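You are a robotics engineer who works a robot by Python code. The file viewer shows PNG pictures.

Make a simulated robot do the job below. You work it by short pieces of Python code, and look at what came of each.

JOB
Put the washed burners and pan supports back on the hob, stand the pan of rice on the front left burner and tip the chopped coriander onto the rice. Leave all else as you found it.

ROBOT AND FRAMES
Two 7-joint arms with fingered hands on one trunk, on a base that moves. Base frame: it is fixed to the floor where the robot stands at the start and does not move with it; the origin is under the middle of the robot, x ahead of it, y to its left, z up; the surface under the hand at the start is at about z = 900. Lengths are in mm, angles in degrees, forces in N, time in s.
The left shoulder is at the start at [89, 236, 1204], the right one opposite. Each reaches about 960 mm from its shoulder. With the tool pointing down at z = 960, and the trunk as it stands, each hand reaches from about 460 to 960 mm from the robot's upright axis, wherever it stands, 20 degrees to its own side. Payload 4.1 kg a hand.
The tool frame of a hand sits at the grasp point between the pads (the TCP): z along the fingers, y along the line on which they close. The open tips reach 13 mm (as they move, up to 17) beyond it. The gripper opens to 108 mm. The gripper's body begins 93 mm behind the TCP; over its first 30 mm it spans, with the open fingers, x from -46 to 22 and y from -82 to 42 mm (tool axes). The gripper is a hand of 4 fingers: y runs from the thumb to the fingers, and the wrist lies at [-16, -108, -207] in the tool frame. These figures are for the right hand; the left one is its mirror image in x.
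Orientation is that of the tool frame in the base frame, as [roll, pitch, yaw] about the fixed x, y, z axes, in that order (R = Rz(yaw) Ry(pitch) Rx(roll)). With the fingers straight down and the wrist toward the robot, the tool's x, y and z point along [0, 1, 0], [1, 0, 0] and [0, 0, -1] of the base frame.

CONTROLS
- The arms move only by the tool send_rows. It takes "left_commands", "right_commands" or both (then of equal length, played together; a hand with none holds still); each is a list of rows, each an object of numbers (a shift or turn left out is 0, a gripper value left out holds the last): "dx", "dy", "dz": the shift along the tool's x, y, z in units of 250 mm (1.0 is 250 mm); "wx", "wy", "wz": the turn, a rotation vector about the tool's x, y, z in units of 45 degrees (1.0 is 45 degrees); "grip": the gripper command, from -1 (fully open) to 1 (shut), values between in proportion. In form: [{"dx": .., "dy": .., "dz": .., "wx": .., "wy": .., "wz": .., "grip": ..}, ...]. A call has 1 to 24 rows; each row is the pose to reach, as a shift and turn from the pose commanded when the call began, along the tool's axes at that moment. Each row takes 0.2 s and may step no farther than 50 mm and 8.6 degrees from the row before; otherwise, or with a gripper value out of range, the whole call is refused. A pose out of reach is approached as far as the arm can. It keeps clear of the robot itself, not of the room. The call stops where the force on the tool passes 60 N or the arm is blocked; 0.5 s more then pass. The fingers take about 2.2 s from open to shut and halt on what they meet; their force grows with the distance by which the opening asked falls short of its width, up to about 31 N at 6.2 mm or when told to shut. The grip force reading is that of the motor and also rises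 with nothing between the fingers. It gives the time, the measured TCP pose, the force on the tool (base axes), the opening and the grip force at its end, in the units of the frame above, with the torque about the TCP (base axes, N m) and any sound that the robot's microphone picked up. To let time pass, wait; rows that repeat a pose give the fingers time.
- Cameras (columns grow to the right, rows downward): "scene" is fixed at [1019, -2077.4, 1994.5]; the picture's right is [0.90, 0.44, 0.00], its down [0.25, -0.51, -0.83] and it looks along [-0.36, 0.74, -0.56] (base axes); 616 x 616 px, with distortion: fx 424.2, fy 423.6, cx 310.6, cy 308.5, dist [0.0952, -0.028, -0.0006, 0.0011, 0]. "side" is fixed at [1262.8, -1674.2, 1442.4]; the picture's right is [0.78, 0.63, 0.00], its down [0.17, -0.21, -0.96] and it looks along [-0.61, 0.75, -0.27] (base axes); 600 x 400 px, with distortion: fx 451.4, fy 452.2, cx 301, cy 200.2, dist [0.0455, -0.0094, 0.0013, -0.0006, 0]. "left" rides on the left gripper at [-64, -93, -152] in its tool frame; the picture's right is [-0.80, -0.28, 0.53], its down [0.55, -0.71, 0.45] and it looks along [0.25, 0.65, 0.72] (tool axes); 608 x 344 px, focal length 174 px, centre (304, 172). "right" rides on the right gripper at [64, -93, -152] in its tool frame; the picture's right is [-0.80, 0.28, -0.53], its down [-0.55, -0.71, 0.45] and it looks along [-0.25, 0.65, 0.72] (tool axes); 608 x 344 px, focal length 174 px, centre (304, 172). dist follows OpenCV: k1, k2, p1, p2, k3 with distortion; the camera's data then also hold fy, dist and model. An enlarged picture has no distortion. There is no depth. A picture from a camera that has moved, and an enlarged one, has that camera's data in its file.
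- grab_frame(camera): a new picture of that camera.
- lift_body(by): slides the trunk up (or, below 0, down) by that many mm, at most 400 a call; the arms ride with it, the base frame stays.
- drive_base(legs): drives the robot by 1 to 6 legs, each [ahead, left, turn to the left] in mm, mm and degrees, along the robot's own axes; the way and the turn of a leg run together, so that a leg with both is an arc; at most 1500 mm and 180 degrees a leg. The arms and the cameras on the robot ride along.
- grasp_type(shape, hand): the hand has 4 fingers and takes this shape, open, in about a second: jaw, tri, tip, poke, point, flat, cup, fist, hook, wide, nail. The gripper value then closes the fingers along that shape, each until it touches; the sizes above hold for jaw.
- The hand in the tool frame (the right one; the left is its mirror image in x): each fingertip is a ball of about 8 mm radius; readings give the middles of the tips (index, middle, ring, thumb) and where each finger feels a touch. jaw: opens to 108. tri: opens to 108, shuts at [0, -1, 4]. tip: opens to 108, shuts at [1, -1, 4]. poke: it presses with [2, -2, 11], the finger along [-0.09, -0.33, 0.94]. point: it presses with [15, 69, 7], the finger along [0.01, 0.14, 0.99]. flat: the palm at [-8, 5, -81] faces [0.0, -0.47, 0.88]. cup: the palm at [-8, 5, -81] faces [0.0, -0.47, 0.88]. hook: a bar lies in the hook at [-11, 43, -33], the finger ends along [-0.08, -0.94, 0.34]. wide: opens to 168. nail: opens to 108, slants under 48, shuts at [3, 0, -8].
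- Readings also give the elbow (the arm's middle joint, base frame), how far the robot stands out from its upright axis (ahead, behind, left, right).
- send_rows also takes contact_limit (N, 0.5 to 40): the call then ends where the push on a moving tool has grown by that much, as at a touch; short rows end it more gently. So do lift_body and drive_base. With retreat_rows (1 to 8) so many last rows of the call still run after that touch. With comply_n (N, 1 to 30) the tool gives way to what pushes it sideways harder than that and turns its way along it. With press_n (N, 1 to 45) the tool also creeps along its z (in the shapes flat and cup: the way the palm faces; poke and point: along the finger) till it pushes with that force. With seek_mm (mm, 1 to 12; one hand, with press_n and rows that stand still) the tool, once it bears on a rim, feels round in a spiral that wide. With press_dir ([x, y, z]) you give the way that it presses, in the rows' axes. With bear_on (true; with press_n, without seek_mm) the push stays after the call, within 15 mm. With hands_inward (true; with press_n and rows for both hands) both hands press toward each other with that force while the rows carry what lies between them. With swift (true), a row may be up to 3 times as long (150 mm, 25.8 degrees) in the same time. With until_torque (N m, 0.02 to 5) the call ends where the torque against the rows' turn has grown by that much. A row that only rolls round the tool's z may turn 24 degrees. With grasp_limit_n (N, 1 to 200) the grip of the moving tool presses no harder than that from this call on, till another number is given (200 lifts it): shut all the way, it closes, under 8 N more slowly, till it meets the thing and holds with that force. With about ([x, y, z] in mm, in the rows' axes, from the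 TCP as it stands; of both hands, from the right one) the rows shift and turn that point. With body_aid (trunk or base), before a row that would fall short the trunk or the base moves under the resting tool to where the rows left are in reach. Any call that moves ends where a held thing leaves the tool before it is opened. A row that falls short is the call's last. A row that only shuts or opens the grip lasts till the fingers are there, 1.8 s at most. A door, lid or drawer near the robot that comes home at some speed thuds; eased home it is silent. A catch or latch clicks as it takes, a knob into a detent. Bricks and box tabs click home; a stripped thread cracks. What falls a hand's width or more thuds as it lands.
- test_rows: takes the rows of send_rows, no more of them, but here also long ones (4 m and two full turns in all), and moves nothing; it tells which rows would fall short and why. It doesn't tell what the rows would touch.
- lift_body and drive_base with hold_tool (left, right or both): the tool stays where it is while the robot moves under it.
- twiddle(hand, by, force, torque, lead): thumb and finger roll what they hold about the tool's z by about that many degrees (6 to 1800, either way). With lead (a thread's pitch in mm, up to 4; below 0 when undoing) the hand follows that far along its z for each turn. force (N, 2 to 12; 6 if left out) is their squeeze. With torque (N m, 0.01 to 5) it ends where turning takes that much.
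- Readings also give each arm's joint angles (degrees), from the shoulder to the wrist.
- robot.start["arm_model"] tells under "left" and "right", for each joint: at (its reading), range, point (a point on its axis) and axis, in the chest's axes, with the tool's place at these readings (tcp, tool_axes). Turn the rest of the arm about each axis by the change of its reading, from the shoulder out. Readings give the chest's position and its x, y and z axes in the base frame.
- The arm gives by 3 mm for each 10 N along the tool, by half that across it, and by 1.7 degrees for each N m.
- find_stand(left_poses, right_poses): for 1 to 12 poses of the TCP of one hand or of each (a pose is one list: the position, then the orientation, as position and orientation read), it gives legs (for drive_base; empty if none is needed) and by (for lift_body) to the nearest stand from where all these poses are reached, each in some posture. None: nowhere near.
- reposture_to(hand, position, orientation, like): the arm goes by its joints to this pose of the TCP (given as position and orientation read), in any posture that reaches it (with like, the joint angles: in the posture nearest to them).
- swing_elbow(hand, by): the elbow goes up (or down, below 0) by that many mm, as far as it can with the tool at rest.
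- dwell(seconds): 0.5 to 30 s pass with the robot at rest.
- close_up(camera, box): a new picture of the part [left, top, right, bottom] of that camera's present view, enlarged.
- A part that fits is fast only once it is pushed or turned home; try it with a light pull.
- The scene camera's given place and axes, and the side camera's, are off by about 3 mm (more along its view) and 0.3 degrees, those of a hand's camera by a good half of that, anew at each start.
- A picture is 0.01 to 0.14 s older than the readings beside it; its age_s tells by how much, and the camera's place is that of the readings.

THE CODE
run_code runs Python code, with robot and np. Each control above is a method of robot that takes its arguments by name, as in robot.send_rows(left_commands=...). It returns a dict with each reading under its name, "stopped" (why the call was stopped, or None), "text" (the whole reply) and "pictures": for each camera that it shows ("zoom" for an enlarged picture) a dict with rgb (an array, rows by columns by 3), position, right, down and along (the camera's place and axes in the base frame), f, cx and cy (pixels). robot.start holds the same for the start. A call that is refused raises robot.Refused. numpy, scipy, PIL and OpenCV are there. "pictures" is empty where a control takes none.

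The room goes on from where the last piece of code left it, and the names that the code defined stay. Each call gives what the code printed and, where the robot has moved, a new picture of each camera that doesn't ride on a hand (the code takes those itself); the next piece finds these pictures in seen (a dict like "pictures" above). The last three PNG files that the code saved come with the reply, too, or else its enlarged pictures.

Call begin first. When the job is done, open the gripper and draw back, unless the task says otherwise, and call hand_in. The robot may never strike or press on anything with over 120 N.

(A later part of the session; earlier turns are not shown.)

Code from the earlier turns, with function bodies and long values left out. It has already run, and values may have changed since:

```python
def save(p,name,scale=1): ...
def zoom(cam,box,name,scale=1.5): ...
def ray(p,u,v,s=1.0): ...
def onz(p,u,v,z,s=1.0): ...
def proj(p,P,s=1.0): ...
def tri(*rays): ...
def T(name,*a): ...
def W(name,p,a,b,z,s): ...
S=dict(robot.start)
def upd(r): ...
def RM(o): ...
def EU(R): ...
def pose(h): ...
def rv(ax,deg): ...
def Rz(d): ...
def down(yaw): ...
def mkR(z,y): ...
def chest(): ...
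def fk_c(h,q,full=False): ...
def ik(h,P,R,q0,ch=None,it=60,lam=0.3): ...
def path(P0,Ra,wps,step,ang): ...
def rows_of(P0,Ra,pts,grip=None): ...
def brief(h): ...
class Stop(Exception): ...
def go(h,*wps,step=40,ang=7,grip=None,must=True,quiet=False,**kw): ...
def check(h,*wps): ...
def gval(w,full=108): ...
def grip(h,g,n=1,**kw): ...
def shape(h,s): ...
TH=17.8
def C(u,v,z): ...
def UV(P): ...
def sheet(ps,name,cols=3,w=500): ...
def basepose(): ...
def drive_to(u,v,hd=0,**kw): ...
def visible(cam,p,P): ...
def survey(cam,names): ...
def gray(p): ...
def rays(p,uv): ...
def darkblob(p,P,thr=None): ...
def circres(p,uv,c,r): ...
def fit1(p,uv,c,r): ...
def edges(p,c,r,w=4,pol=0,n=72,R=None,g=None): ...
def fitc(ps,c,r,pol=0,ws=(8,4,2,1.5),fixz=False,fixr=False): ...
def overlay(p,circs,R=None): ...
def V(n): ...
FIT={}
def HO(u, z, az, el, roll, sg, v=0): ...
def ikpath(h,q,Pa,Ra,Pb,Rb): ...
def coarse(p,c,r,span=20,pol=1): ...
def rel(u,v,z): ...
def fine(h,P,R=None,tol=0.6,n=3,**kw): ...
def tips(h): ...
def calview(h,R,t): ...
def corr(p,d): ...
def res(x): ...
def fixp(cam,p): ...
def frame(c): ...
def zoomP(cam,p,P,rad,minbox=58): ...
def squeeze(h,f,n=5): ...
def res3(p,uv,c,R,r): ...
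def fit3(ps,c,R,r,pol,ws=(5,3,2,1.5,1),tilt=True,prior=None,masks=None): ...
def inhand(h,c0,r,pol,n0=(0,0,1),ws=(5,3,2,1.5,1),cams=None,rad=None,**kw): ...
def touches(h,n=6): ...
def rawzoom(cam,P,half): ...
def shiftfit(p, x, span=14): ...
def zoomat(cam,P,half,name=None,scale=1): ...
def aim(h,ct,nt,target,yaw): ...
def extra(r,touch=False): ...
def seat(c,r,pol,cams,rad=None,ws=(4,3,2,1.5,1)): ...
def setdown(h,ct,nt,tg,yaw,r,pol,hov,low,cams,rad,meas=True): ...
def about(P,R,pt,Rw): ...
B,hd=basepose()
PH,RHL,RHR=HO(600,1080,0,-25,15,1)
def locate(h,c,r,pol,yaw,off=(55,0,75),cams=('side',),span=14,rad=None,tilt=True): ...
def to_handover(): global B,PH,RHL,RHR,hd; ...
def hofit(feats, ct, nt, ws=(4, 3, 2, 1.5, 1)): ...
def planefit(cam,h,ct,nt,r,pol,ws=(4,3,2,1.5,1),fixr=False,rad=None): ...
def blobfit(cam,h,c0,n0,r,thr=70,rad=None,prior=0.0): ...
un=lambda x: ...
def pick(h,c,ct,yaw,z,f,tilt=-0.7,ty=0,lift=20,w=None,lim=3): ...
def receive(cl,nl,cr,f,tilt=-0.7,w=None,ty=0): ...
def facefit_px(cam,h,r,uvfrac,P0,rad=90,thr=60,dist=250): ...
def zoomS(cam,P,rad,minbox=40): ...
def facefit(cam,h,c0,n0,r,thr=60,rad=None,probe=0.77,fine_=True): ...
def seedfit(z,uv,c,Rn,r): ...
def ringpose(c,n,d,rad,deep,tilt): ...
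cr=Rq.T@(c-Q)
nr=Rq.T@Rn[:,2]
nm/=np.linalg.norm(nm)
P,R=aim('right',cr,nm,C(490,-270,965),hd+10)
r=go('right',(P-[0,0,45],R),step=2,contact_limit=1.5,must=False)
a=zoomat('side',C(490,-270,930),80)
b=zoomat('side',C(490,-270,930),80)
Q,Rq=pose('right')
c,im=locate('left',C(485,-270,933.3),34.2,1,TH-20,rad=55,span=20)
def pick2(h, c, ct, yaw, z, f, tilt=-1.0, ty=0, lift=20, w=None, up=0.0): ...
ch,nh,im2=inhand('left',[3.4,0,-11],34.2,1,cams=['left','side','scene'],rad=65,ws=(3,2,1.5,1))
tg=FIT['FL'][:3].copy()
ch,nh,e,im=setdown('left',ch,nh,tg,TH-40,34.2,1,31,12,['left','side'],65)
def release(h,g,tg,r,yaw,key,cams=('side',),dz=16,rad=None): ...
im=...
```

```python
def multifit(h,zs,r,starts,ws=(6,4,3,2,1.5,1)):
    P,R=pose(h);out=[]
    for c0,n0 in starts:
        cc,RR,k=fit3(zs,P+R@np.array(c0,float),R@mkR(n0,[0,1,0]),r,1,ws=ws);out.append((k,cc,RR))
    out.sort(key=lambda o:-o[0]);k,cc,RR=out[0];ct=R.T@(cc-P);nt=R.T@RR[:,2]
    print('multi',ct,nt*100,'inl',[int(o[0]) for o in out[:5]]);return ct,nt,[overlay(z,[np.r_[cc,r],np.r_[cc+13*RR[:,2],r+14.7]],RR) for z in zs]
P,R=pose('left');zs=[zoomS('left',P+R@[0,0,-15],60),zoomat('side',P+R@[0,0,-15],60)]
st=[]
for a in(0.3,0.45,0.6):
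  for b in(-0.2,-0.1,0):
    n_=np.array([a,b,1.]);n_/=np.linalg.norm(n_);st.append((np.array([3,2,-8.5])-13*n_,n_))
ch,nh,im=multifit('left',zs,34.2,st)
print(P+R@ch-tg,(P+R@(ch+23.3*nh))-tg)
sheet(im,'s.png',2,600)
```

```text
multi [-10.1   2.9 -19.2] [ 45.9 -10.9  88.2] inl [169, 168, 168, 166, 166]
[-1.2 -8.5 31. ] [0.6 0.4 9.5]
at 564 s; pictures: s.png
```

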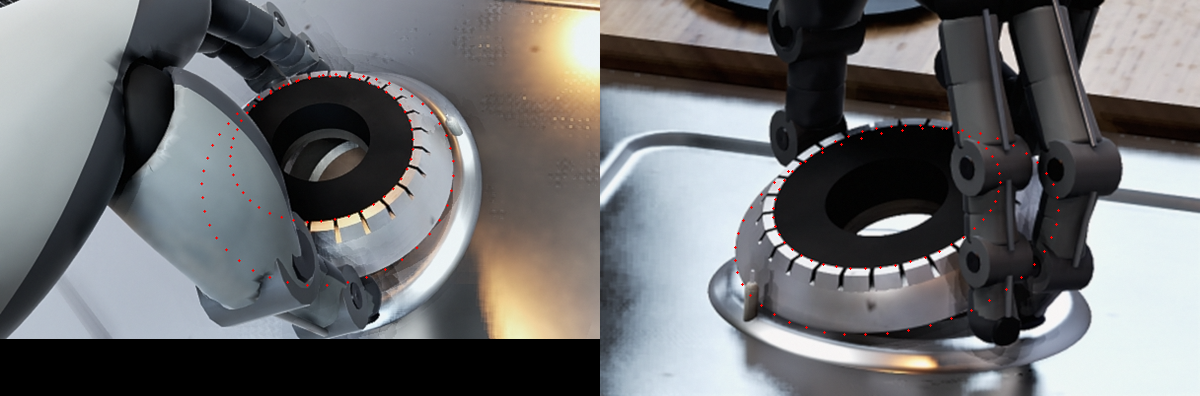

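```python
for w in (88,94): grip('left',gval(w))
im=release('left',-1,tg,34.2,TH-40,'topFL')
sheet(im,'s.png',2,600)
```

```text
seat [ 467.  -595.4  918.7] tilt [0.  0.1] inl 172
off [-0.  -0.5 15.7]
at 570 s; pictures: scene, side, s.png
```

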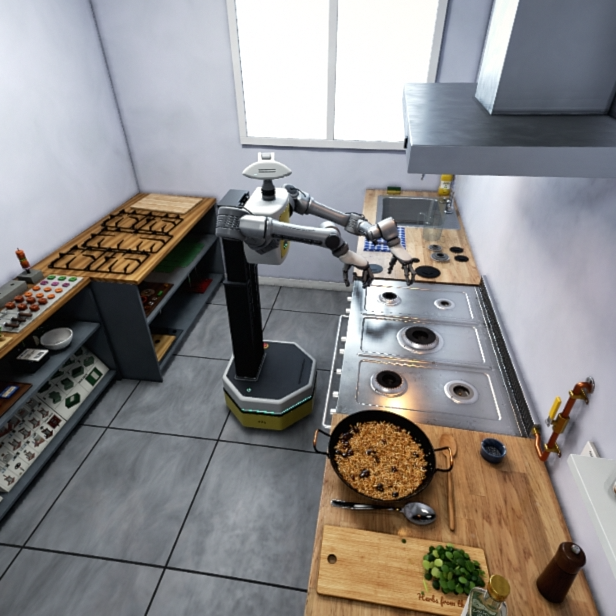

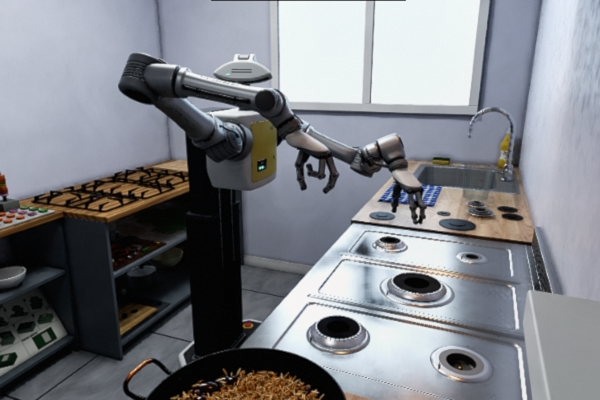

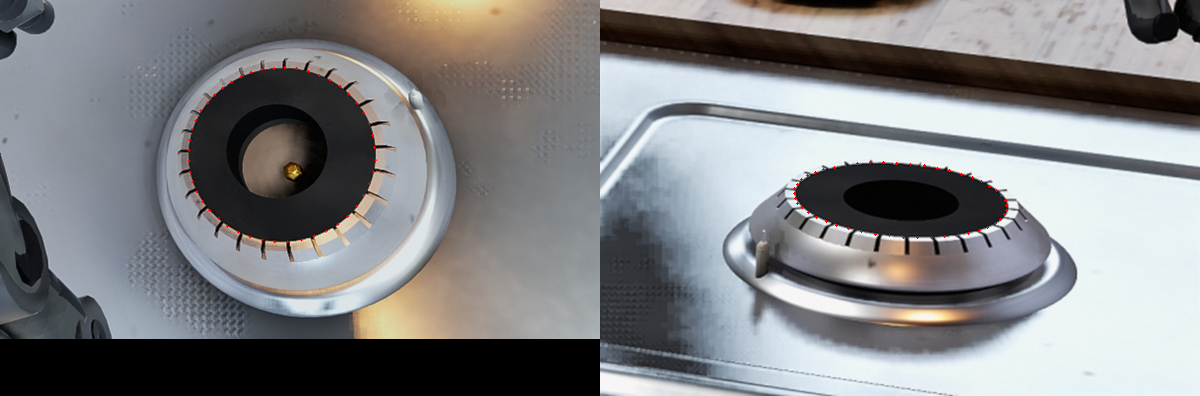

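```python
go('left',(rel(600,150,1060),down(TH-35)))
go('right',(rel(560,-260,1120),down(TH+15)))
drive_to(-90,-450)
c,im=locate('left',FIT['crownMB'][:3],18.45,1,TH-45,rad=55,span=6)
T_=pick('left',c,(3.4,0),TH-45,924.6,8)
def plane_of(T_):
    t=[a for a in T_ if a is not None];n=np.cross(t[1]-t[0],t[-1]-t[0]);n/=np.linalg.norm(n);n*=np.sign(n[2]);return np.mean([(t[0]+t[1])/2,t[-1]],0),n
to_handover()
T_=touches('left',1)
go('right',(PH-RHR[:,2]*70-RHR[:,0]*40,RHR),grip=gval(44))
c0,n0=plane_of(T_);print(c0,n0)
ct,nt,im=facefit('right','left',c0+[0,0,13],[0,0,1],34.2,thr=50)
sheet([im],'s.png',1,608)
```

```text
base [ -86.  -449.1] 0.1
one view [ 734.2 -179.   933.4] 37.0 0.04
left P [750.5  52.8 924.2] O [179.2  -0.2  63.1] F [ 0.1 -0.5  0. ] T [0.0, -0.01, 0.02] w 105.1 gf 0.1 q [ 58  39 -35  64  74 -66 -23]
ball z [920.7 921.1 983.8 921.1]
squeeze 1 w 93.5 gf 7.7 F [0.0, -0.5, -0.5] tips [[-8.8, 54.3, 4.0], [8.9, 54.0, 3.6], [26.3, -5.3, -69.4], [5.7, -53.5, 3.1]] touch ['left_touch: [[-9.0, 47.8, 2.8], [7.3, 48.7, 2.9], -, [5.0, -46.4, 0.4]]']
ball z [920.6 921.1 993.5 920.5]
left P [750.9  52.2 945.2] O [179.3  -0.2  63. ] F [ 0.  -0.6 -1.4] T [0.0, 0.0, 0.0] w 93.1 gf 8.1 q [ 59  40 -35  65  74 -68 -22]
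touch [array([-9.1, 47.6,  2.9]), array([ 8.1, 49.2,  2.4]), None, array([  5.3, -47. ,   1.5])]
left P [ 628.6 -268.6 1086.7] O [ -64.   -13.5 -168.5] F [ 0.4  0.5 -0.7] T [-0.01, 0.01, -0.01] w 93.0 gf 7.8 q [ 47  45 -36 103 128 -56 135]
elbow [ 264.8   10.8 1061.5]
touch [array([-9.6, 49.1,  3. ]), array([ 7.4, 49.5, -1.7]), None, array([  5.8, -44.6,   1. ])]
[2.4 2.3 0.8] [0.3 0.  1. ]
face [ 5.3  3.1 11.2] [27.3  3.4 96.1] inl 123
at 606 s; pictures: scene, side, s.png
```

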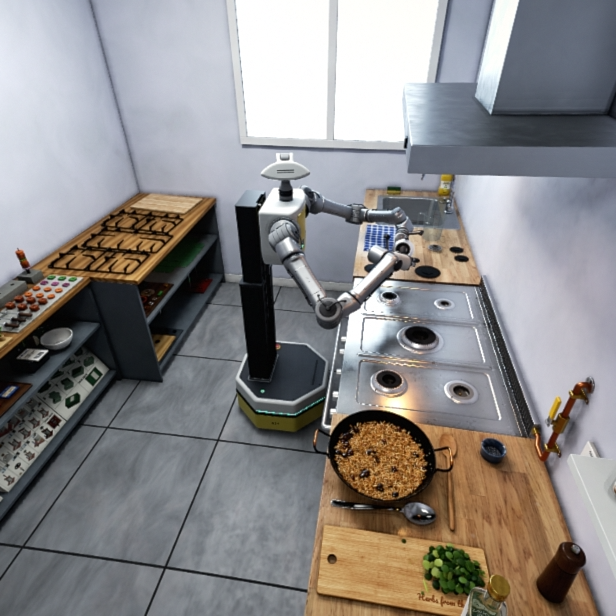

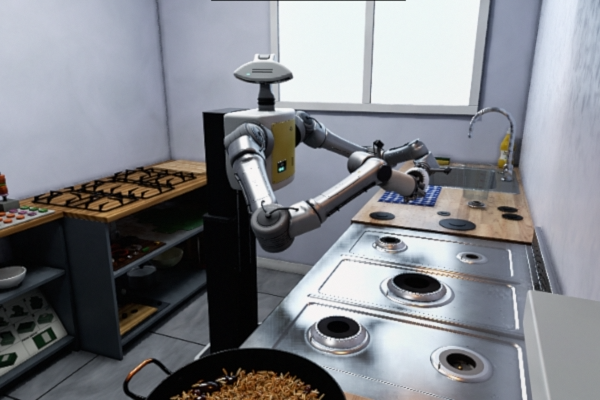

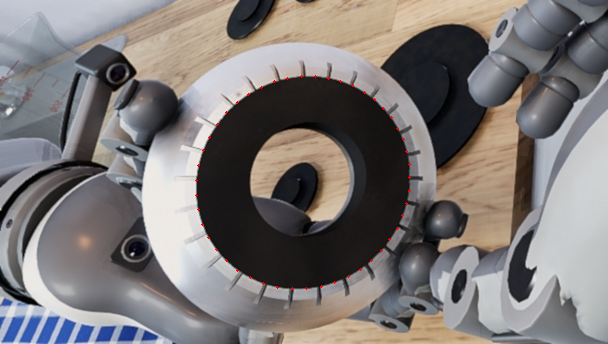

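```python
def hook(ct,nt,r,rad,deep=11.5,f=5):
    P,R=pose('left');c=P+R@ct;n=R@nt;d=-R[:,0]+n*(R[:,0]@n);d/=np.linalg.norm(d)
    Pr,Rr=ringpose(c,n,d,rad,deep,3.5)
    go('right',(Pr+n*45-Rr[:,0]*15,Rr),step=25)
    if S['right_elbow'][2]<1000: upd(robot.swing_elbow(hand='right',by=70))
    P,R=pose('left');z=zoomS('right',P+R@ct,r+22)
    cc,RR,k=fit3([z],P+R@ct,R@mkR(nt,[0,1,0]),r,1,ws=(4,3,2,1.5,1));print('again',R.T@(cc-P),R.T@RR[:,2]*100,k)
    im=overlay(z,[np.r_[cc,r]],RR)
    if k>70: c=cc;n2=RR[:,2]
    else: print('kept');n2=n
    Pr,Rr=ringpose(c,n,d,rad,deep,3.5)
    go('right',(Pr+n*28,Rr),step=12)
    r_=go('right',(Pr,Rr),step=3,contact_limit=1.5,must=False);e=Rr.T@(Pr-pose('right')[0]);print('to go',e,UV(S['right_elbow']))
    if e[2]>4: extra(r_,1);return [im,zoomS('right',c,58)],False
    squeeze('right',f);touches('right',1);touches('left',1)
    return [im,zoomS('right',c,58),zoomS('left',c,58)],True
ims,ok=hook(ct,nt,34.2,33.3);sheet(ims,'s.png',2,608)
```

```text
again [ 4.8  2.8 12.1] [26.8  3.9 96.3] 107
to go [ 1.1  0.6 -0.7] [ 264.3 -887.9 1033.1]
squeeze 1 w 13.9 gf 4.9 F [-2.1, -0.7, 0.2] tips [[9.3, 8.6, 4.4], [-10.4, 7.4, 2.9], [-26.9, -7.5, -65.0], [-1.3, -19.5, 2.5]] touch ['right_touch: [[9.3, 7.7, -6.5], [-9.3, 8.1, -4.0], -, [2.0, -15.4, -4.7]]']
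touch [array([10. ,  8.5, -5.7]), array([-9.8,  8.2, -5.1]), None, array([  1.8, -15.8,  -4.7])]
touch [array([-8.7, 50.6,  0.6]), array([ 7.2, 43.3,  1.9]), None, array([  4.6, -43.8,   1.1])]
at 614 s; pictures: scene, side, s.png
```

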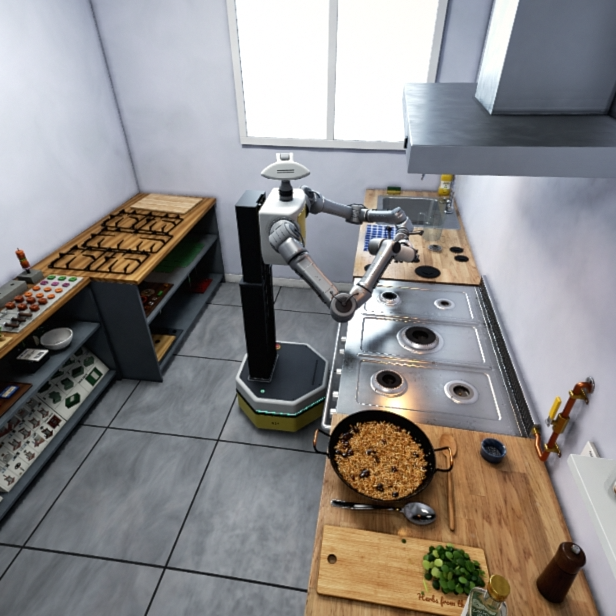

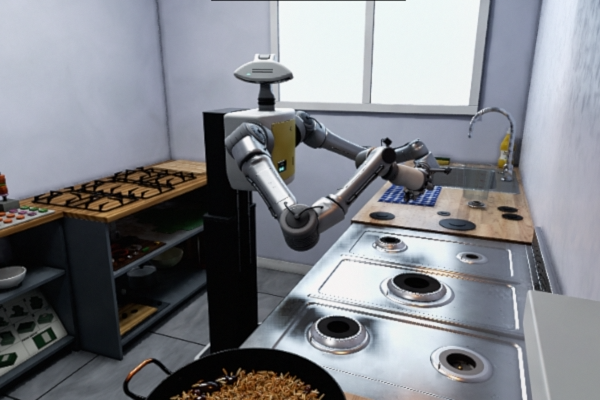

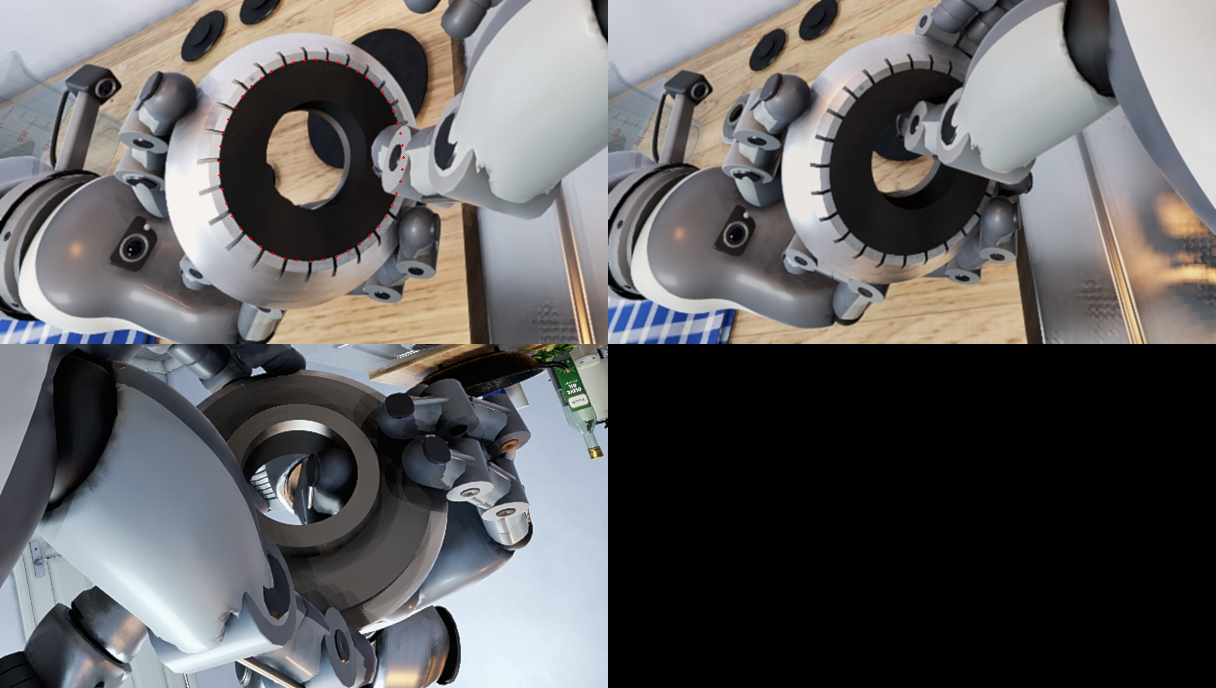

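```python
for w in (92,98,106): 
    r=grip('left',gval(w))
T_=touches('right',1);touches('left',1);brief('right')
Q,Rq=pose('right');P,R=pose('left')
ims=[zoomS('right',Q+Rq@[0,-30,0],60)]
if T_[3] is not None:
    r=go('right',(Q+R[:,2]*30,None),step=4,contact_limit=2,must=False);extra(r,1)
    if not r['stopped']:
        go('right',(Q+R[:,2]*90,None),step=15);T_=touches('right',1)
    Q,Rq=pose('right');zr=zoomS('right',Q+Rq@[0,-30,0],60);ims+=[zr,zoomS('left',Q+Rq@[0,-30,0],60)]
sheet(ims,'s.png',2,608)
```

```text
touch [array([10.3, -0.3,  1.2]), None, array([-27.3,   6.8, -36.2]), array([  4.2, -15.8, -14.6])]
touch [None, None, None, None]
right P [ 659.6 -272.1 1081.9] O [-160.9  -62.5   73.3] F [-0.4  0.3  0.2] T [-0.01, -0.03, -0.01] w 5.8 gf 4.8 q [  44   40  -26  115 -137   62  -77]
  > right_touch: [[12.3, 11.6, -22.0], -, [-29.0, 7.9, -35.2], [5.5, -17.3, -16.0]]
touch [array([ 10.6,  10.3, -21.6]), None, array([-27.9,   7.4, -35.4]), array([  5.1, -17.8, -17. ])]
at 622 s; pictures: scene, side, s.png
```

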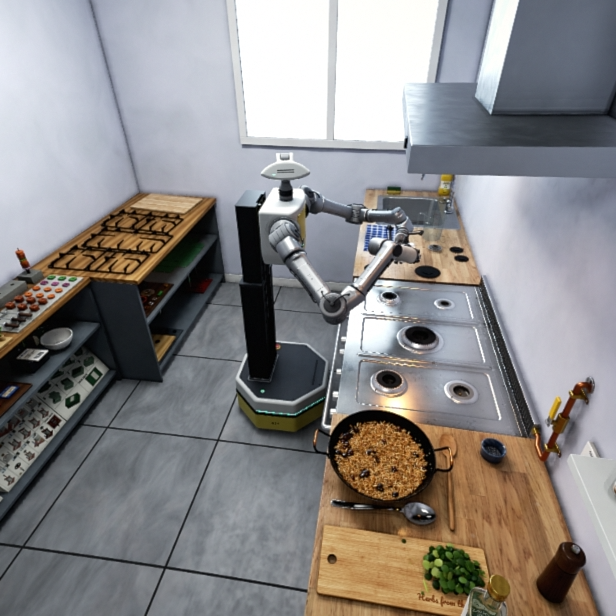

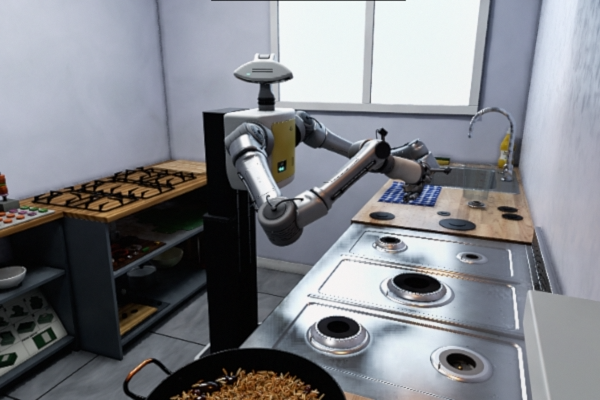

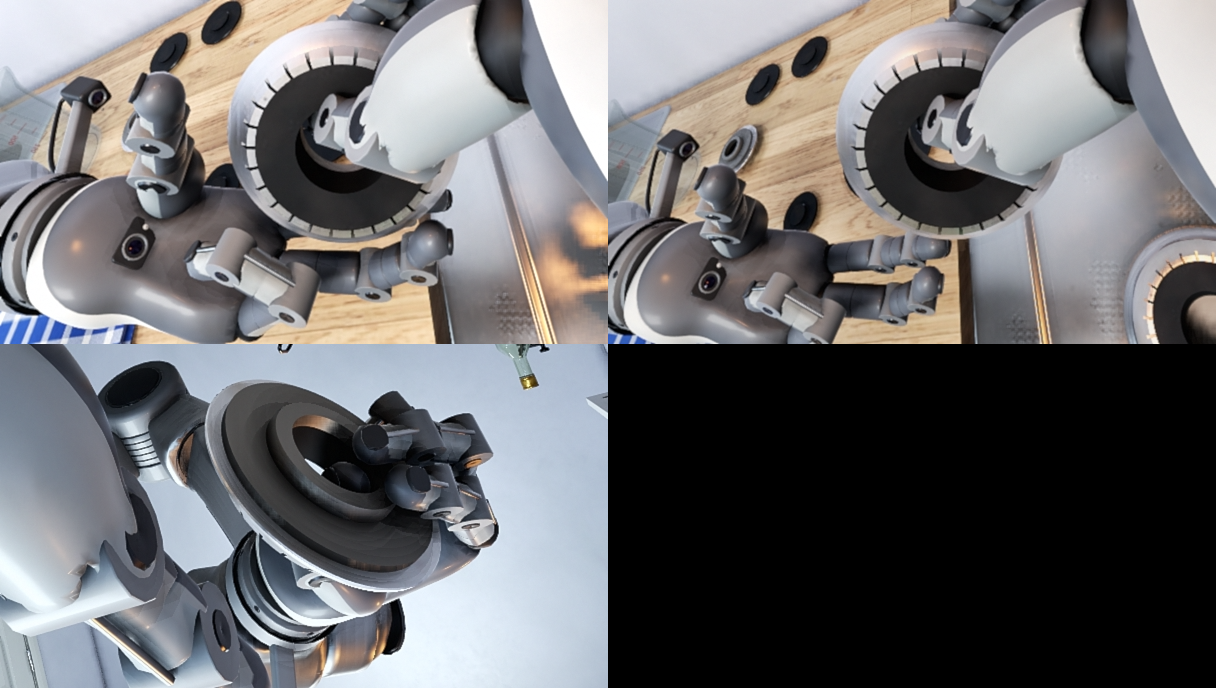

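```python
def hookpose(r,c0=(0,-29,-9)):
    Q,Rq=pose('right');zs=[zoomS('right',Q+Rq@np.array(c0,float),r+26),zoomat('side',Q+Rq@np.array(c0,float),r+26)]
    st=[]
    for a in(-0.3,0,0.3):
      for b in(0.45,0.8):
        for dy in(-3,3):
          n_=np.array([a,b,1.]);n_/=np.linalg.norm(n_);st.append((np.array(c0,float)+[0,dy,0],n_))
    return multifit('right',zs,r,st,ws=(7,5,3,2,1.5,1))
P,R=pose('left')
go('left',(rel(560,260,1100),RHL),(rel(520,380,1120),down(hd-20)),step=35,ang=7)
go('right',(C(500,-300,1050),down(hd+10)),step=25,ang=5);brief('right')
cr,nr,im=hookpose(34.2)
sheet(im,'s.png',2,600)
```

```text
right P [ 565.5 -132.8 1050.5] O [-179.9   -0.2  118.1] F [-0.5  0.  -0.6] T [0.02, 0.0, 0.04] w 2.0 gf 5.5 q [  85   18  -57   89 -130   94 -111]
multi [ -3.4 -28.9  -8.9] [26.5 37.1 89. ] inl [60, 57, 54, 50, 48]
at 633 s; pictures: scene, side, s.png
```

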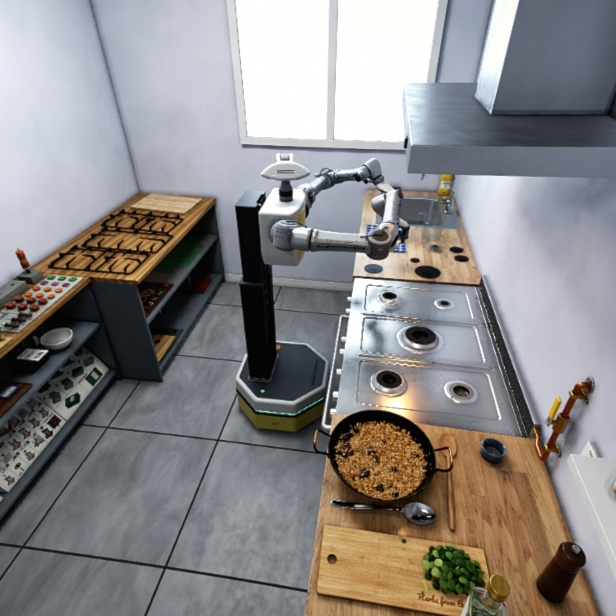

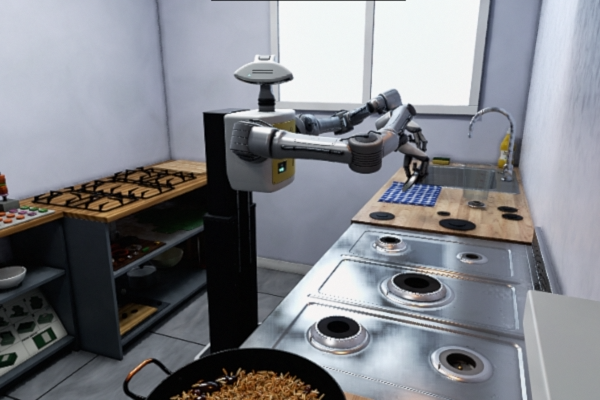

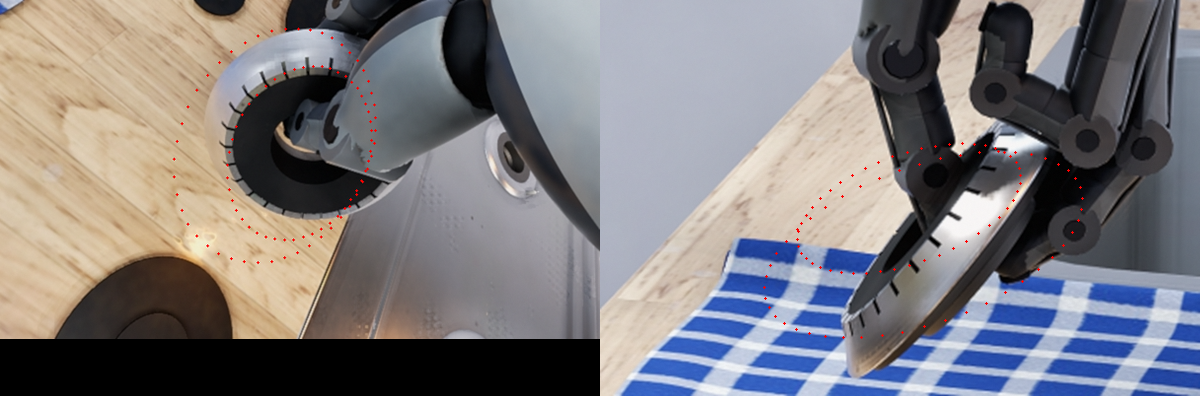

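```python
Q,Rq=pose('right');z=zoomS('right',Q+Rq@np.array([0,-29,-9.]),60.2)
c,Rn,k=seedfit(z,np.array([(232,150),(245,105),(285,78),(330,75),(250,192),(290,211),(340,208),(378,182)])*608/600,Q+Rq@[-3,-25,-5],Rq@mkR([-0.2,0.8,0.55],[1,0,0]),34.2)
cr=Rq.T@(c-Q);nr=Rq.T@Rn[:,2];print(cr,nr*100,k)
def laydown(cr,nr,spot,frac,ws=(10,16,24,32,40,46)):
    nm=np.array([0,0,1.])*(1-frac)+nr*frac;nm/=np.linalg.norm(nm)
    P,R=aim('right',cr,nm,spot+[0,0,75],hd+10)
    go('right',(P,R),step=20,ang=5);brief('right')
    r=go('right',(P-[0,0,60],R),step=2.5,contact_limit=1.5,must=False,quiet=True);extra(r,1)
    a=zoomat('side',spot+[0,0,25],80)
    for w in ws: grip('right',gval(w))
    brief('right');touches('right',1)
    return [a,zoomat('side',spot+[0,0,25],80)]
if k>60: sheet(laydown(cr,nr,C(490,-270,910),0.5),'s.png',2,600)
```

```text
[ -7.6 -24.8  -5.5] [-4. 82. 57.] 88
right P [564.1 -90.8 969.3] O [-152.3   -1.3  117.8] F [ 1.   0.5 -1.9] T [0.06, 0.02, 0.0] w 1.3 gf 5.5 q [  84    4  -55   51 -116   91 -131]
  > right_touch: [[10.3, 9.9, -28.4], -, -, [3.9, -17.4, -19.5]]
  > stopped in row 20 (right hand): the force on the tool changed by as much as was asked; the commanded pose now lies on the row's line, as far along as the tool got
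right P [562.  -91.2 936.1] O [-152.6   -1.3  117.7] F [-2.9 -0.8  6.7] T [0.05, -0.04, 0.03] w 45.1 gf 0.1 q [  80    3  -56   51 -119   89 -132]
touch [array([ 5.5, 33.1, 11.2]), None, None, None]
at 647 s; pictures: scene, side, s.png
```

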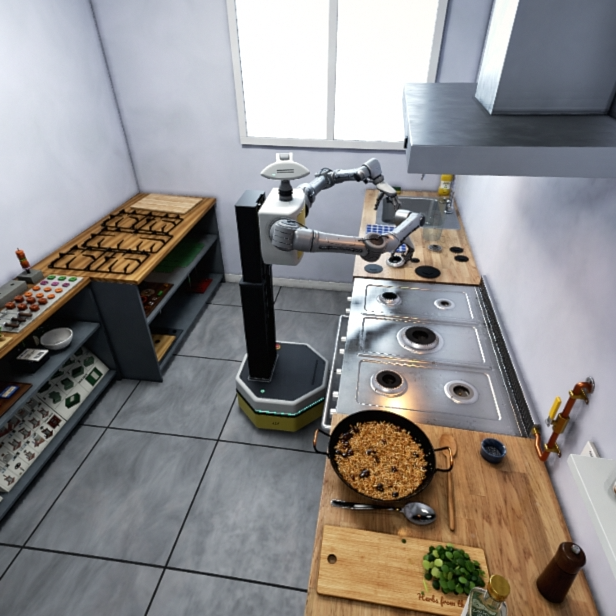

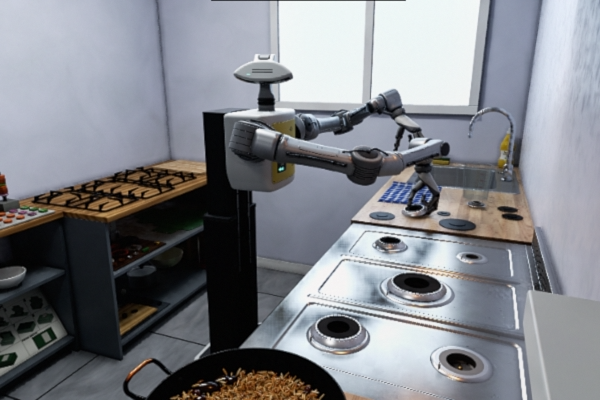

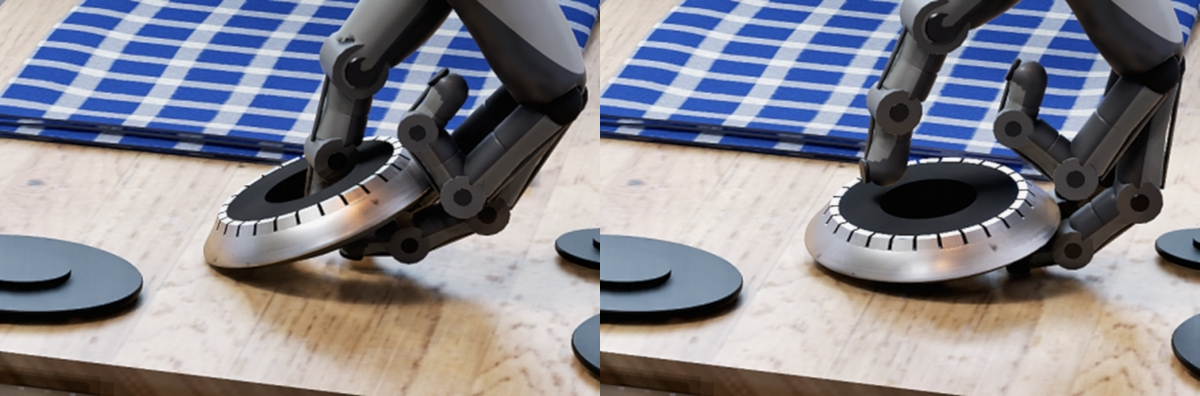

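```python
Q,Rq=pose('right')
go('right',(Q+C(8,0,3),None),(Q+C(24,-2,5),None),step=3)
a=zoomat('side',C(500,-270,930),80)
go('right',(Q+C(28,-2,50),None),step=8)
go('right',(C(450,-400,1080),down(hd+10)),(rel(480,-420,1140),down(hd)));brief('right')
grip('left',gval(44))
go('left',(C(470,-200,1060),down(TH-30)))
c,im=locate('left',C(485,-270,933.3),34.2,1,TH-30,rad=55,span=20)
sheet([a]+im,'s.png',2,600)
```

```text
right P [ 640.6 -706.6 1142.9] O [-180.     0.1  107.9] F [-0.1 -0.2  0.4] T [0.01, 0.0, 0.02] w 46.5 gf 0.1 q [  42  116  -36  117  -82   53 -152]
one view [ 501.  -267.2  933.3] 68.3 0.07
at 661 s; pictures: scene, side, s.png
```

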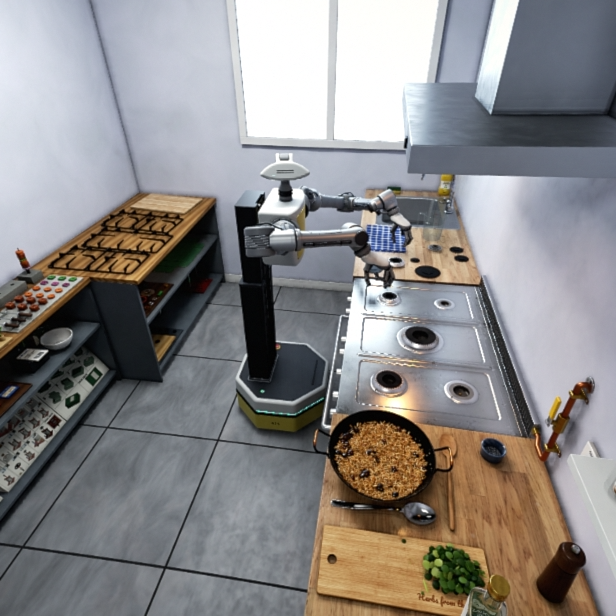

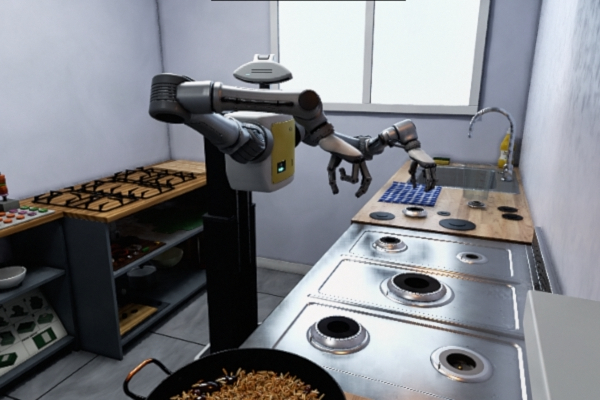

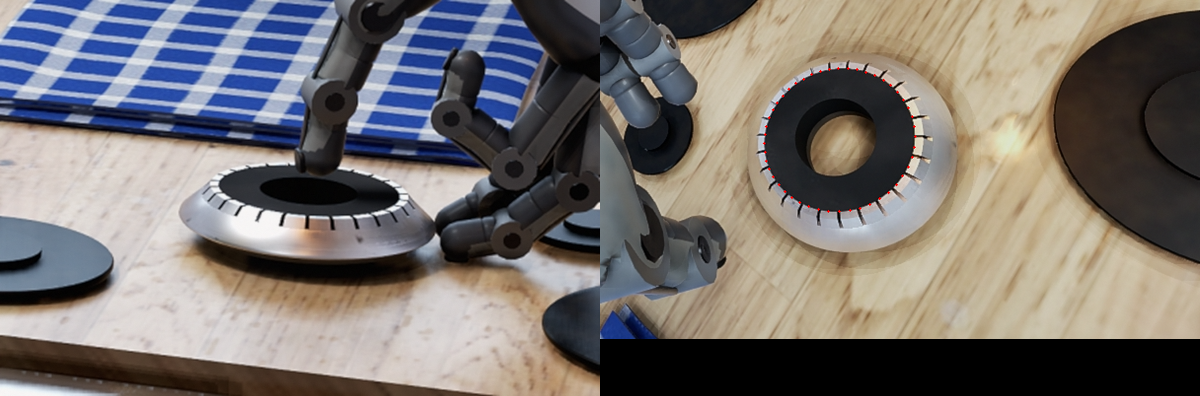

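```python
shape('left','tip');grip('left',gval(42))
T_=pick2('left',c,(-1,33.7),TH-45,924.5,8,tilt=-5,up=-0.8)
def track(h,ct,nt,r,cams=('side',),ws=(4,3,2,1.5,1)):
    P,R=pose(h);c=P+R@np.array(ct,float);zs=[zoomS(h,c,r+24)]+[zoomat(k,c,r+30) for k in cams]
    st=[(ct,nt)]
    for a,b in[(0.2,0),(-0.2,0),(0,0.15),(0,-0.15)]:
        n_=np.array(nt,float)+[a,b,0];n_/=np.linalg.norm(n_);st.append((np.array(ct)+13*(np.array(nt)-n_),n_))
    return multifit(h,zs,r,st,ws=ws)
ch,nh,im=track('left',[-1,33.7,-6],[0,-0.09,1],34.2)
go('left',(pose('left')[0]+[0,0,25],None),step=8)
go('left',(C(620,-470,975),None),step=25)
ch,nh,im2=track('left',ch,nh,34.2);touches('left',1)
sheet(im+im2,'s.png',2,500)
```

```text
> stopped in row 13 (left hand): the force on the tool changed by as much as was asked; the commanded pose now lies on the row's line, as far along as the tool got
left P [528.9 -85.8 927. ] O [174.9   0.   62.7] F [0.5 0.1 0.8] T [0.02, 0.01, -0.01] w 41.9 gf 0.0 q [ 29  58 -34 128  56 -63  17]
ball z [925.8 977.1 985.6 921.3]
squeeze 1 w 26.5 gf 7.7 F [-0.1, 0.0, 0.2] tips [[-0.2, 20.5, 3.6], [8.8, -3.8, -60.2], [28.2, -6.3, -67.9], [0.9, -20.6, 2.0]] touch ['left_touch: [[-0.1, 15.0, 3.8], -, -, [2.0, -14.8, 2.6]]']
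ball z [923.  984.4 991.9 921. ]
left P [529.7 -85.1 945.7] O [175.    0.   62.7] F [ 0.6  0.3 -0.5] T [0.02, 0.07, -0.02] w 27.7 gf 8.1 q [ 30  60 -33 130  58 -64  18]
touch [array([ 0.1, 15.9,  2.8]), None, None, array([  1.3, -13.9,   2.8])]
multi [-1.7 34.4 -3.6] [ -0.2 -12.5  99.2] inl [150, 148, 148, 74, 49]
multi [-2.5 34.5 -4.4] [  0.1 -11.7  99.3] inl [160, 159, 59, 45, 44]
touch [array([-0.7, 14.9,  2.7]), None, None, array([  1.7, -15.4,   3. ])]
at 682 s; pictures: scene, side, s.png
```

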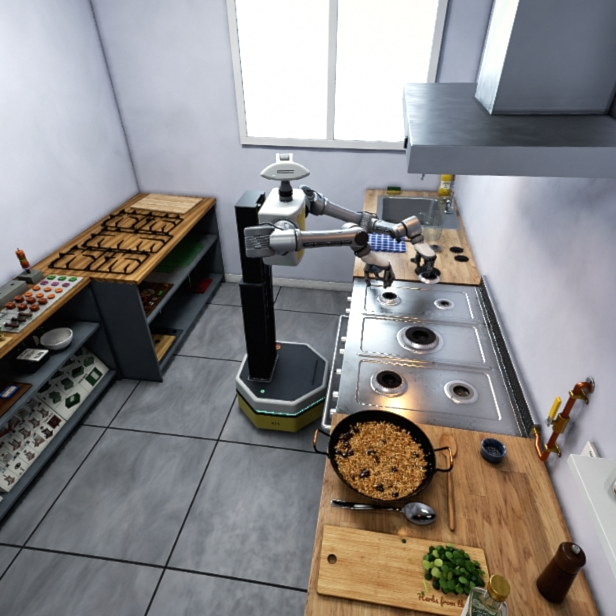

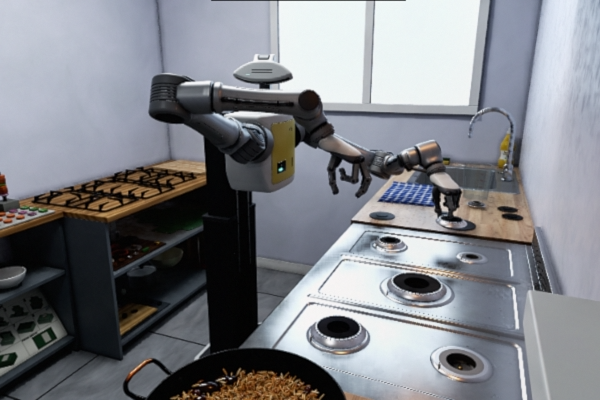

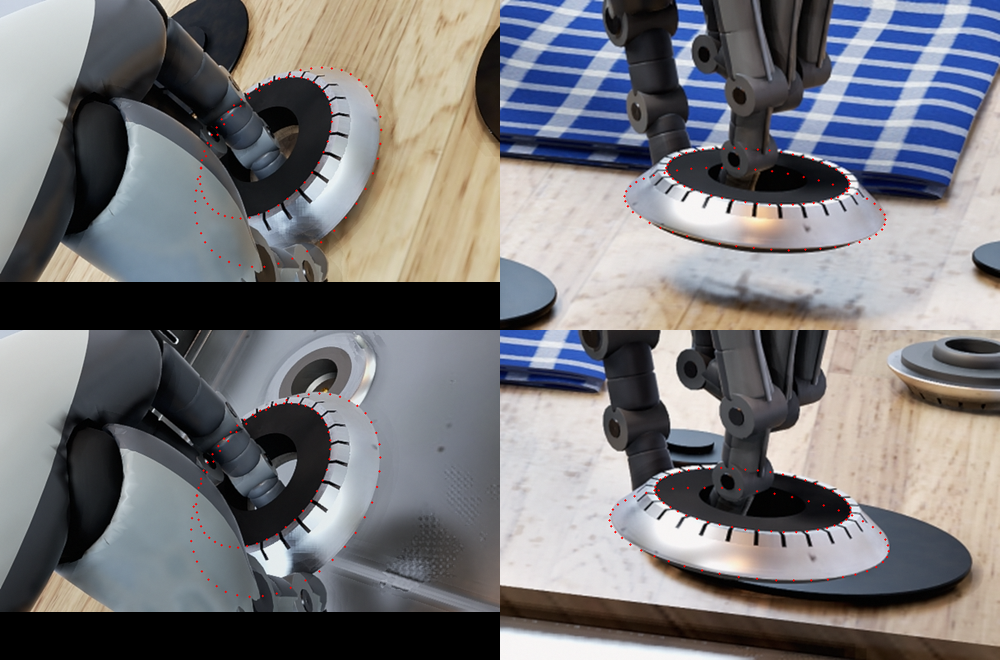

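```python
drive_to(-90,-1110)
ch,nh,im=track('left',ch,nh,34.2)
tg=FIT['BR'][:3].copy();tg[2]=902.7
ch,nh,e,im=setdown('left',ch,nh,tg,TH-45,34.2,1,31,12,['left','side','scene'],65)
def dip(h,ct,nt,tg,r,deg):
    P,R=pose(h);th=tips(h)[3];ax=np.cross([0,0,1.],R[:,1]);ax/=np.linalg.norm(ax)
    P2,R2=about(P,R,th,rv(ax,deg));P2=P2+np.r_[(tg-(P2+R2@ct))[:2],-1.0]
    r_=go(h,(P2,R2),step=1,ang=0.7,contact_limit=3,must=False)
    ct,nt,im=inhand(h,ct,r,1,n0=nt,cams=[h,'side'],rad=r+30,ws=(3,2,1.5,1))
    e=pose(h)[0]+pose(h)[1]@ct-tg;print('rel',e,'tilt',np.degrees((pose(h)[1]@nt)[:2]));return ct,nt,e,im
if e[2]>=21: ch,nh,e,im=dip('left',ch,nh,tg,34.2,3.8)
if e[2]<21: im+=release('left',gval(42),tg,34.2,TH-45,'topBR')
sheet(im,'s.png',3,460)
```

```text
base [  -94.4 -1115.8] 0.3
multi [ 0.4 34.8 -4.7] [  0.3 -11.7  99.3] inl [122, 120, 120, 86, 61]
inhand left [-0.4 35.3 -5.3] tilt [ 0.7 -6.9] inl 204
err [ 0.5 -1.4 29.2]
  > stopped in row 9 (left hand): the force on the tool changed by as much as was asked; the commanded pose now lies on the row's line, as far along as the tool got
left P [ 996.4 -869.5  912.9] O [173.2   0.5  62.3] F [-0.5  0.1  1. ] T [0.02, 0.07, 0.01] w 28.4 gf 7.8 q [ 59  23 -49  78  52 -57  10]
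rel [ 0.8 -1.2 19.6]
inhand left [ 1.  34.6 -4.3] tilt [ 0.5 -7.3] inl 266
rel [ 1.   0.3 18.5] tilt [-0.5  0.2]
seat [  707.8 -1156.7   919.7] tilt [-0.1 -0.1] inl 192
off [ 1.6 -0.4 17. ]
at 700 s; pictures: scene, side, s.png
```

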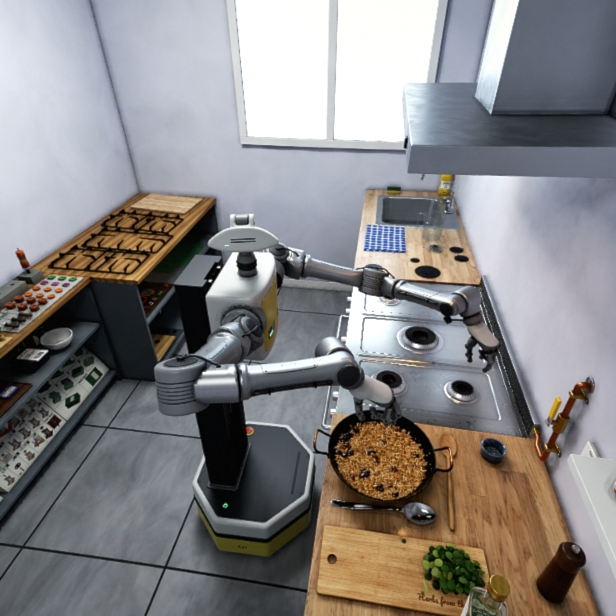

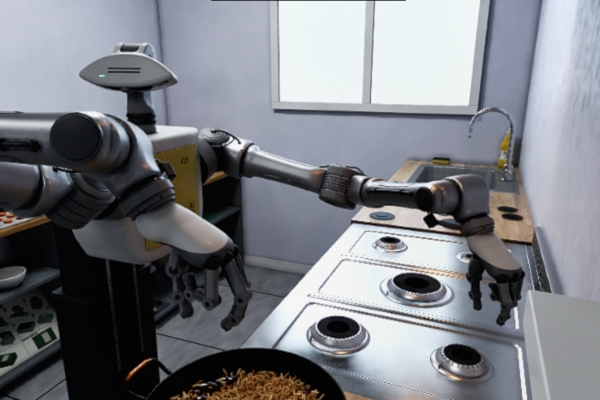

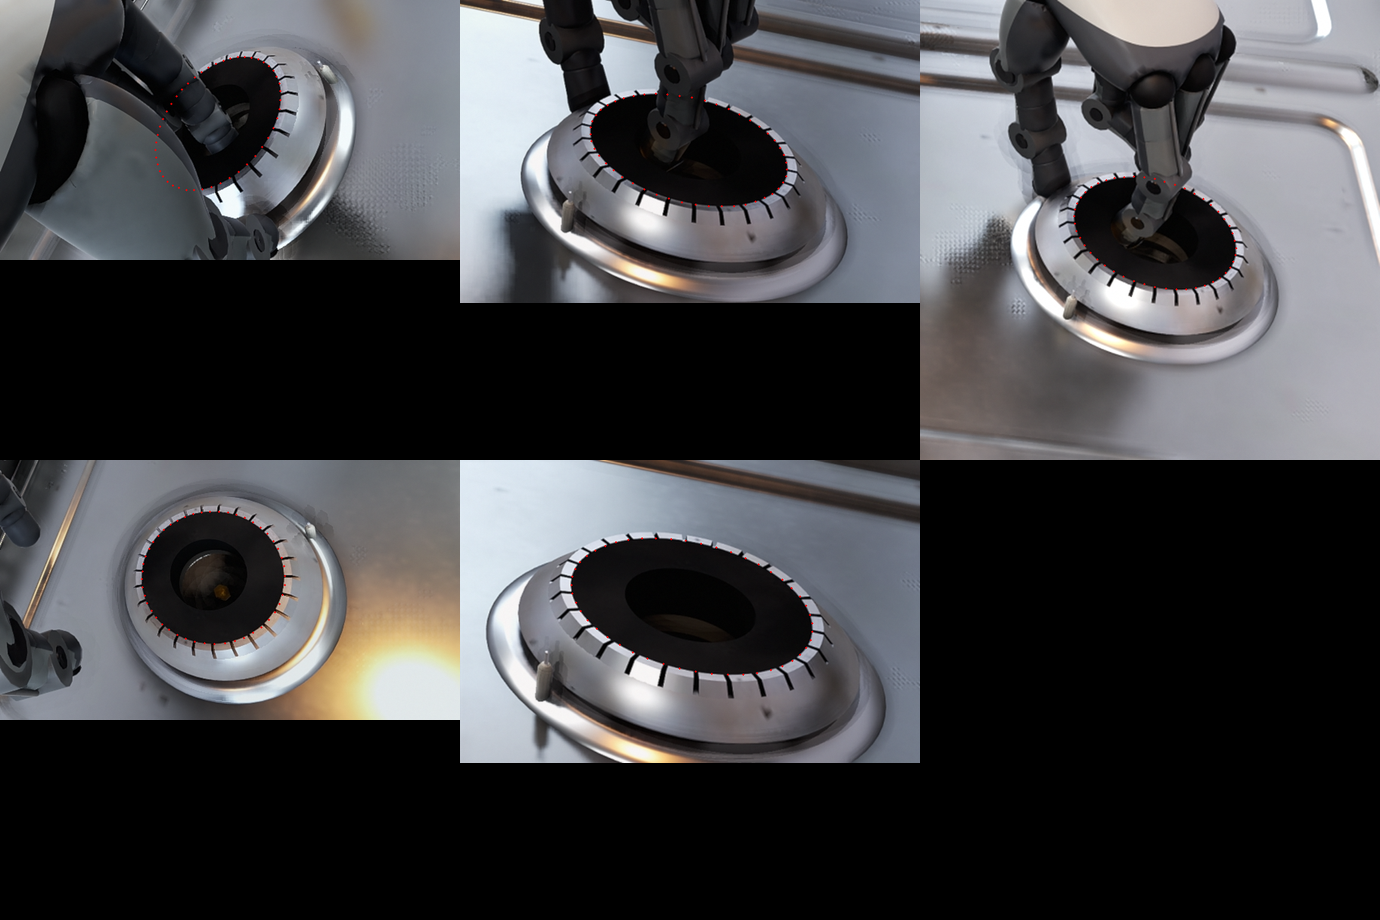

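```python
go('left',(rel(600,200,1060),down(TH-35)))
go('right',(rel(560,-260,1130),down(TH+15)))
drive_to(-90,-430)
shape('left','nail');grip('left',gval(45))
c,im=locate('left',FIT['crownS'][:3]+0,12.55,1,TH-35,rad=45,span=5,off=(40,0,70))
print(S['left_fingertips'])
def nailpick(h,c,zs,yaw,w,f=6,lift=24,push=3):
    R=down(yaw);grip(h,gval(w));t=np.array(S[h+'_fingertips']);mid=(t[0]+t[3])/2;print('mid',mid,t[0],t[3])
    sg=1 if h=='left' else -1
    P=np.r_[c[:2],0]-R@np.array([-0.3*sg,0,0])
    go(h,(P+[0,0,zs+35],R),step=25);go(h,(P+[0,0,zs+12],R),step=10);fine(h,P+[0,0,zs+12],R,tol=0.5)
    r=go(h,(P+[0,0,zs-8],R),step=2,contact_limit=1.5,must=False,quiet=True);extra(r,1);brief(h)
    a=zoomat('side',np.r_[c[:2],zs+10],45)
    r=upd(robot.send_rows(**{h+'_commands':[{'dz':0}]*3},press_n=push));extra(r,1)
    r=upd(robot.send_rows(**{h+'_commands':[{'grip':1}]*4},press_n=push,grasp_limit_n=f));extra(r,1);brief(h);print(S[h+'_fingertips'])
    if S[h+'_grip_force']<0.7*f: squeeze(h,f)
    b=zoomat('side',np.r_[c[:2],zs+10],45)
    r=go(h,(pose(h)[0]+[0,0,lift],None),step=6,must=False);brief(h)
    T_=touches(h,2)
    return T_,[a,b,zoomat('side',pose(h)[0],45)]
T_,ims=nailpick('left',c,926.3,TH-35,45)
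sheet(im+ims,'s.png',2,600)
```

```text
base [ -92.  -445.4] 0.6
one view [718.3 -72.4 933.1] 25.2 0.02
[[-1.7, 30.7, -8.6], [9.5, -3.2, -50.9], [27.5, -7.0, -59.2], [2.7, -30.6, -9.0]]
mid [ 0.5  0.  -8.8] [-1.7 30.7 -8.6] [  2.7 -30.6  -9. ]
  > stopped in row 8 (left hand): the force on the tool changed by as much as was asked; the commanded pose now lies on the row's line, as far along as the tool got
left P [705.5 151.9 927.9] O [179.7  -0.1  72.7] F [-0.2 -1.1  0.4] T [-0.02, 0.01, -0.01] w 46.0 gf 0.0 q [ 55  46 -33  64  74 -65 -20]
  > left_touch: [[-3.8, 28.2, 1.6], -, -, [-2.3, -27.3, 0.6]]
  > left_touch: [[-3.9, 16.8, -4.1], -, -, [-1.3, -15.4, -5.5]]
left P [705.4 152.3 926.6] O [180.    0.3  72.8] F [-0.1 -1.   2.3] T [-0.04, 0.01, 0.0] w 29.3 gf 4.8 q [ 56  46 -33  63  74 -65 -20]
[[-1.8, 21.2, -7.1], [9.2, -3.6, -53.7], [27.6, -7.2, -61.4], [-0.2, -21.5, -9.4]]
  > stopped in row 4 (left hand): the held thing left the tool; the commanded pose is now the measured one
left P [708.  152.6 941.3] O [-179.9    0.3   72.8] F [-0.3  0.5  0.3] T [0.02, -0.01, 0.02] w 9.4 gf 0.0 q [ 56  46 -33  64  74 -67 -19]
touch [None, None, None, None]
at 724 s; pictures: scene, side, s.png
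```

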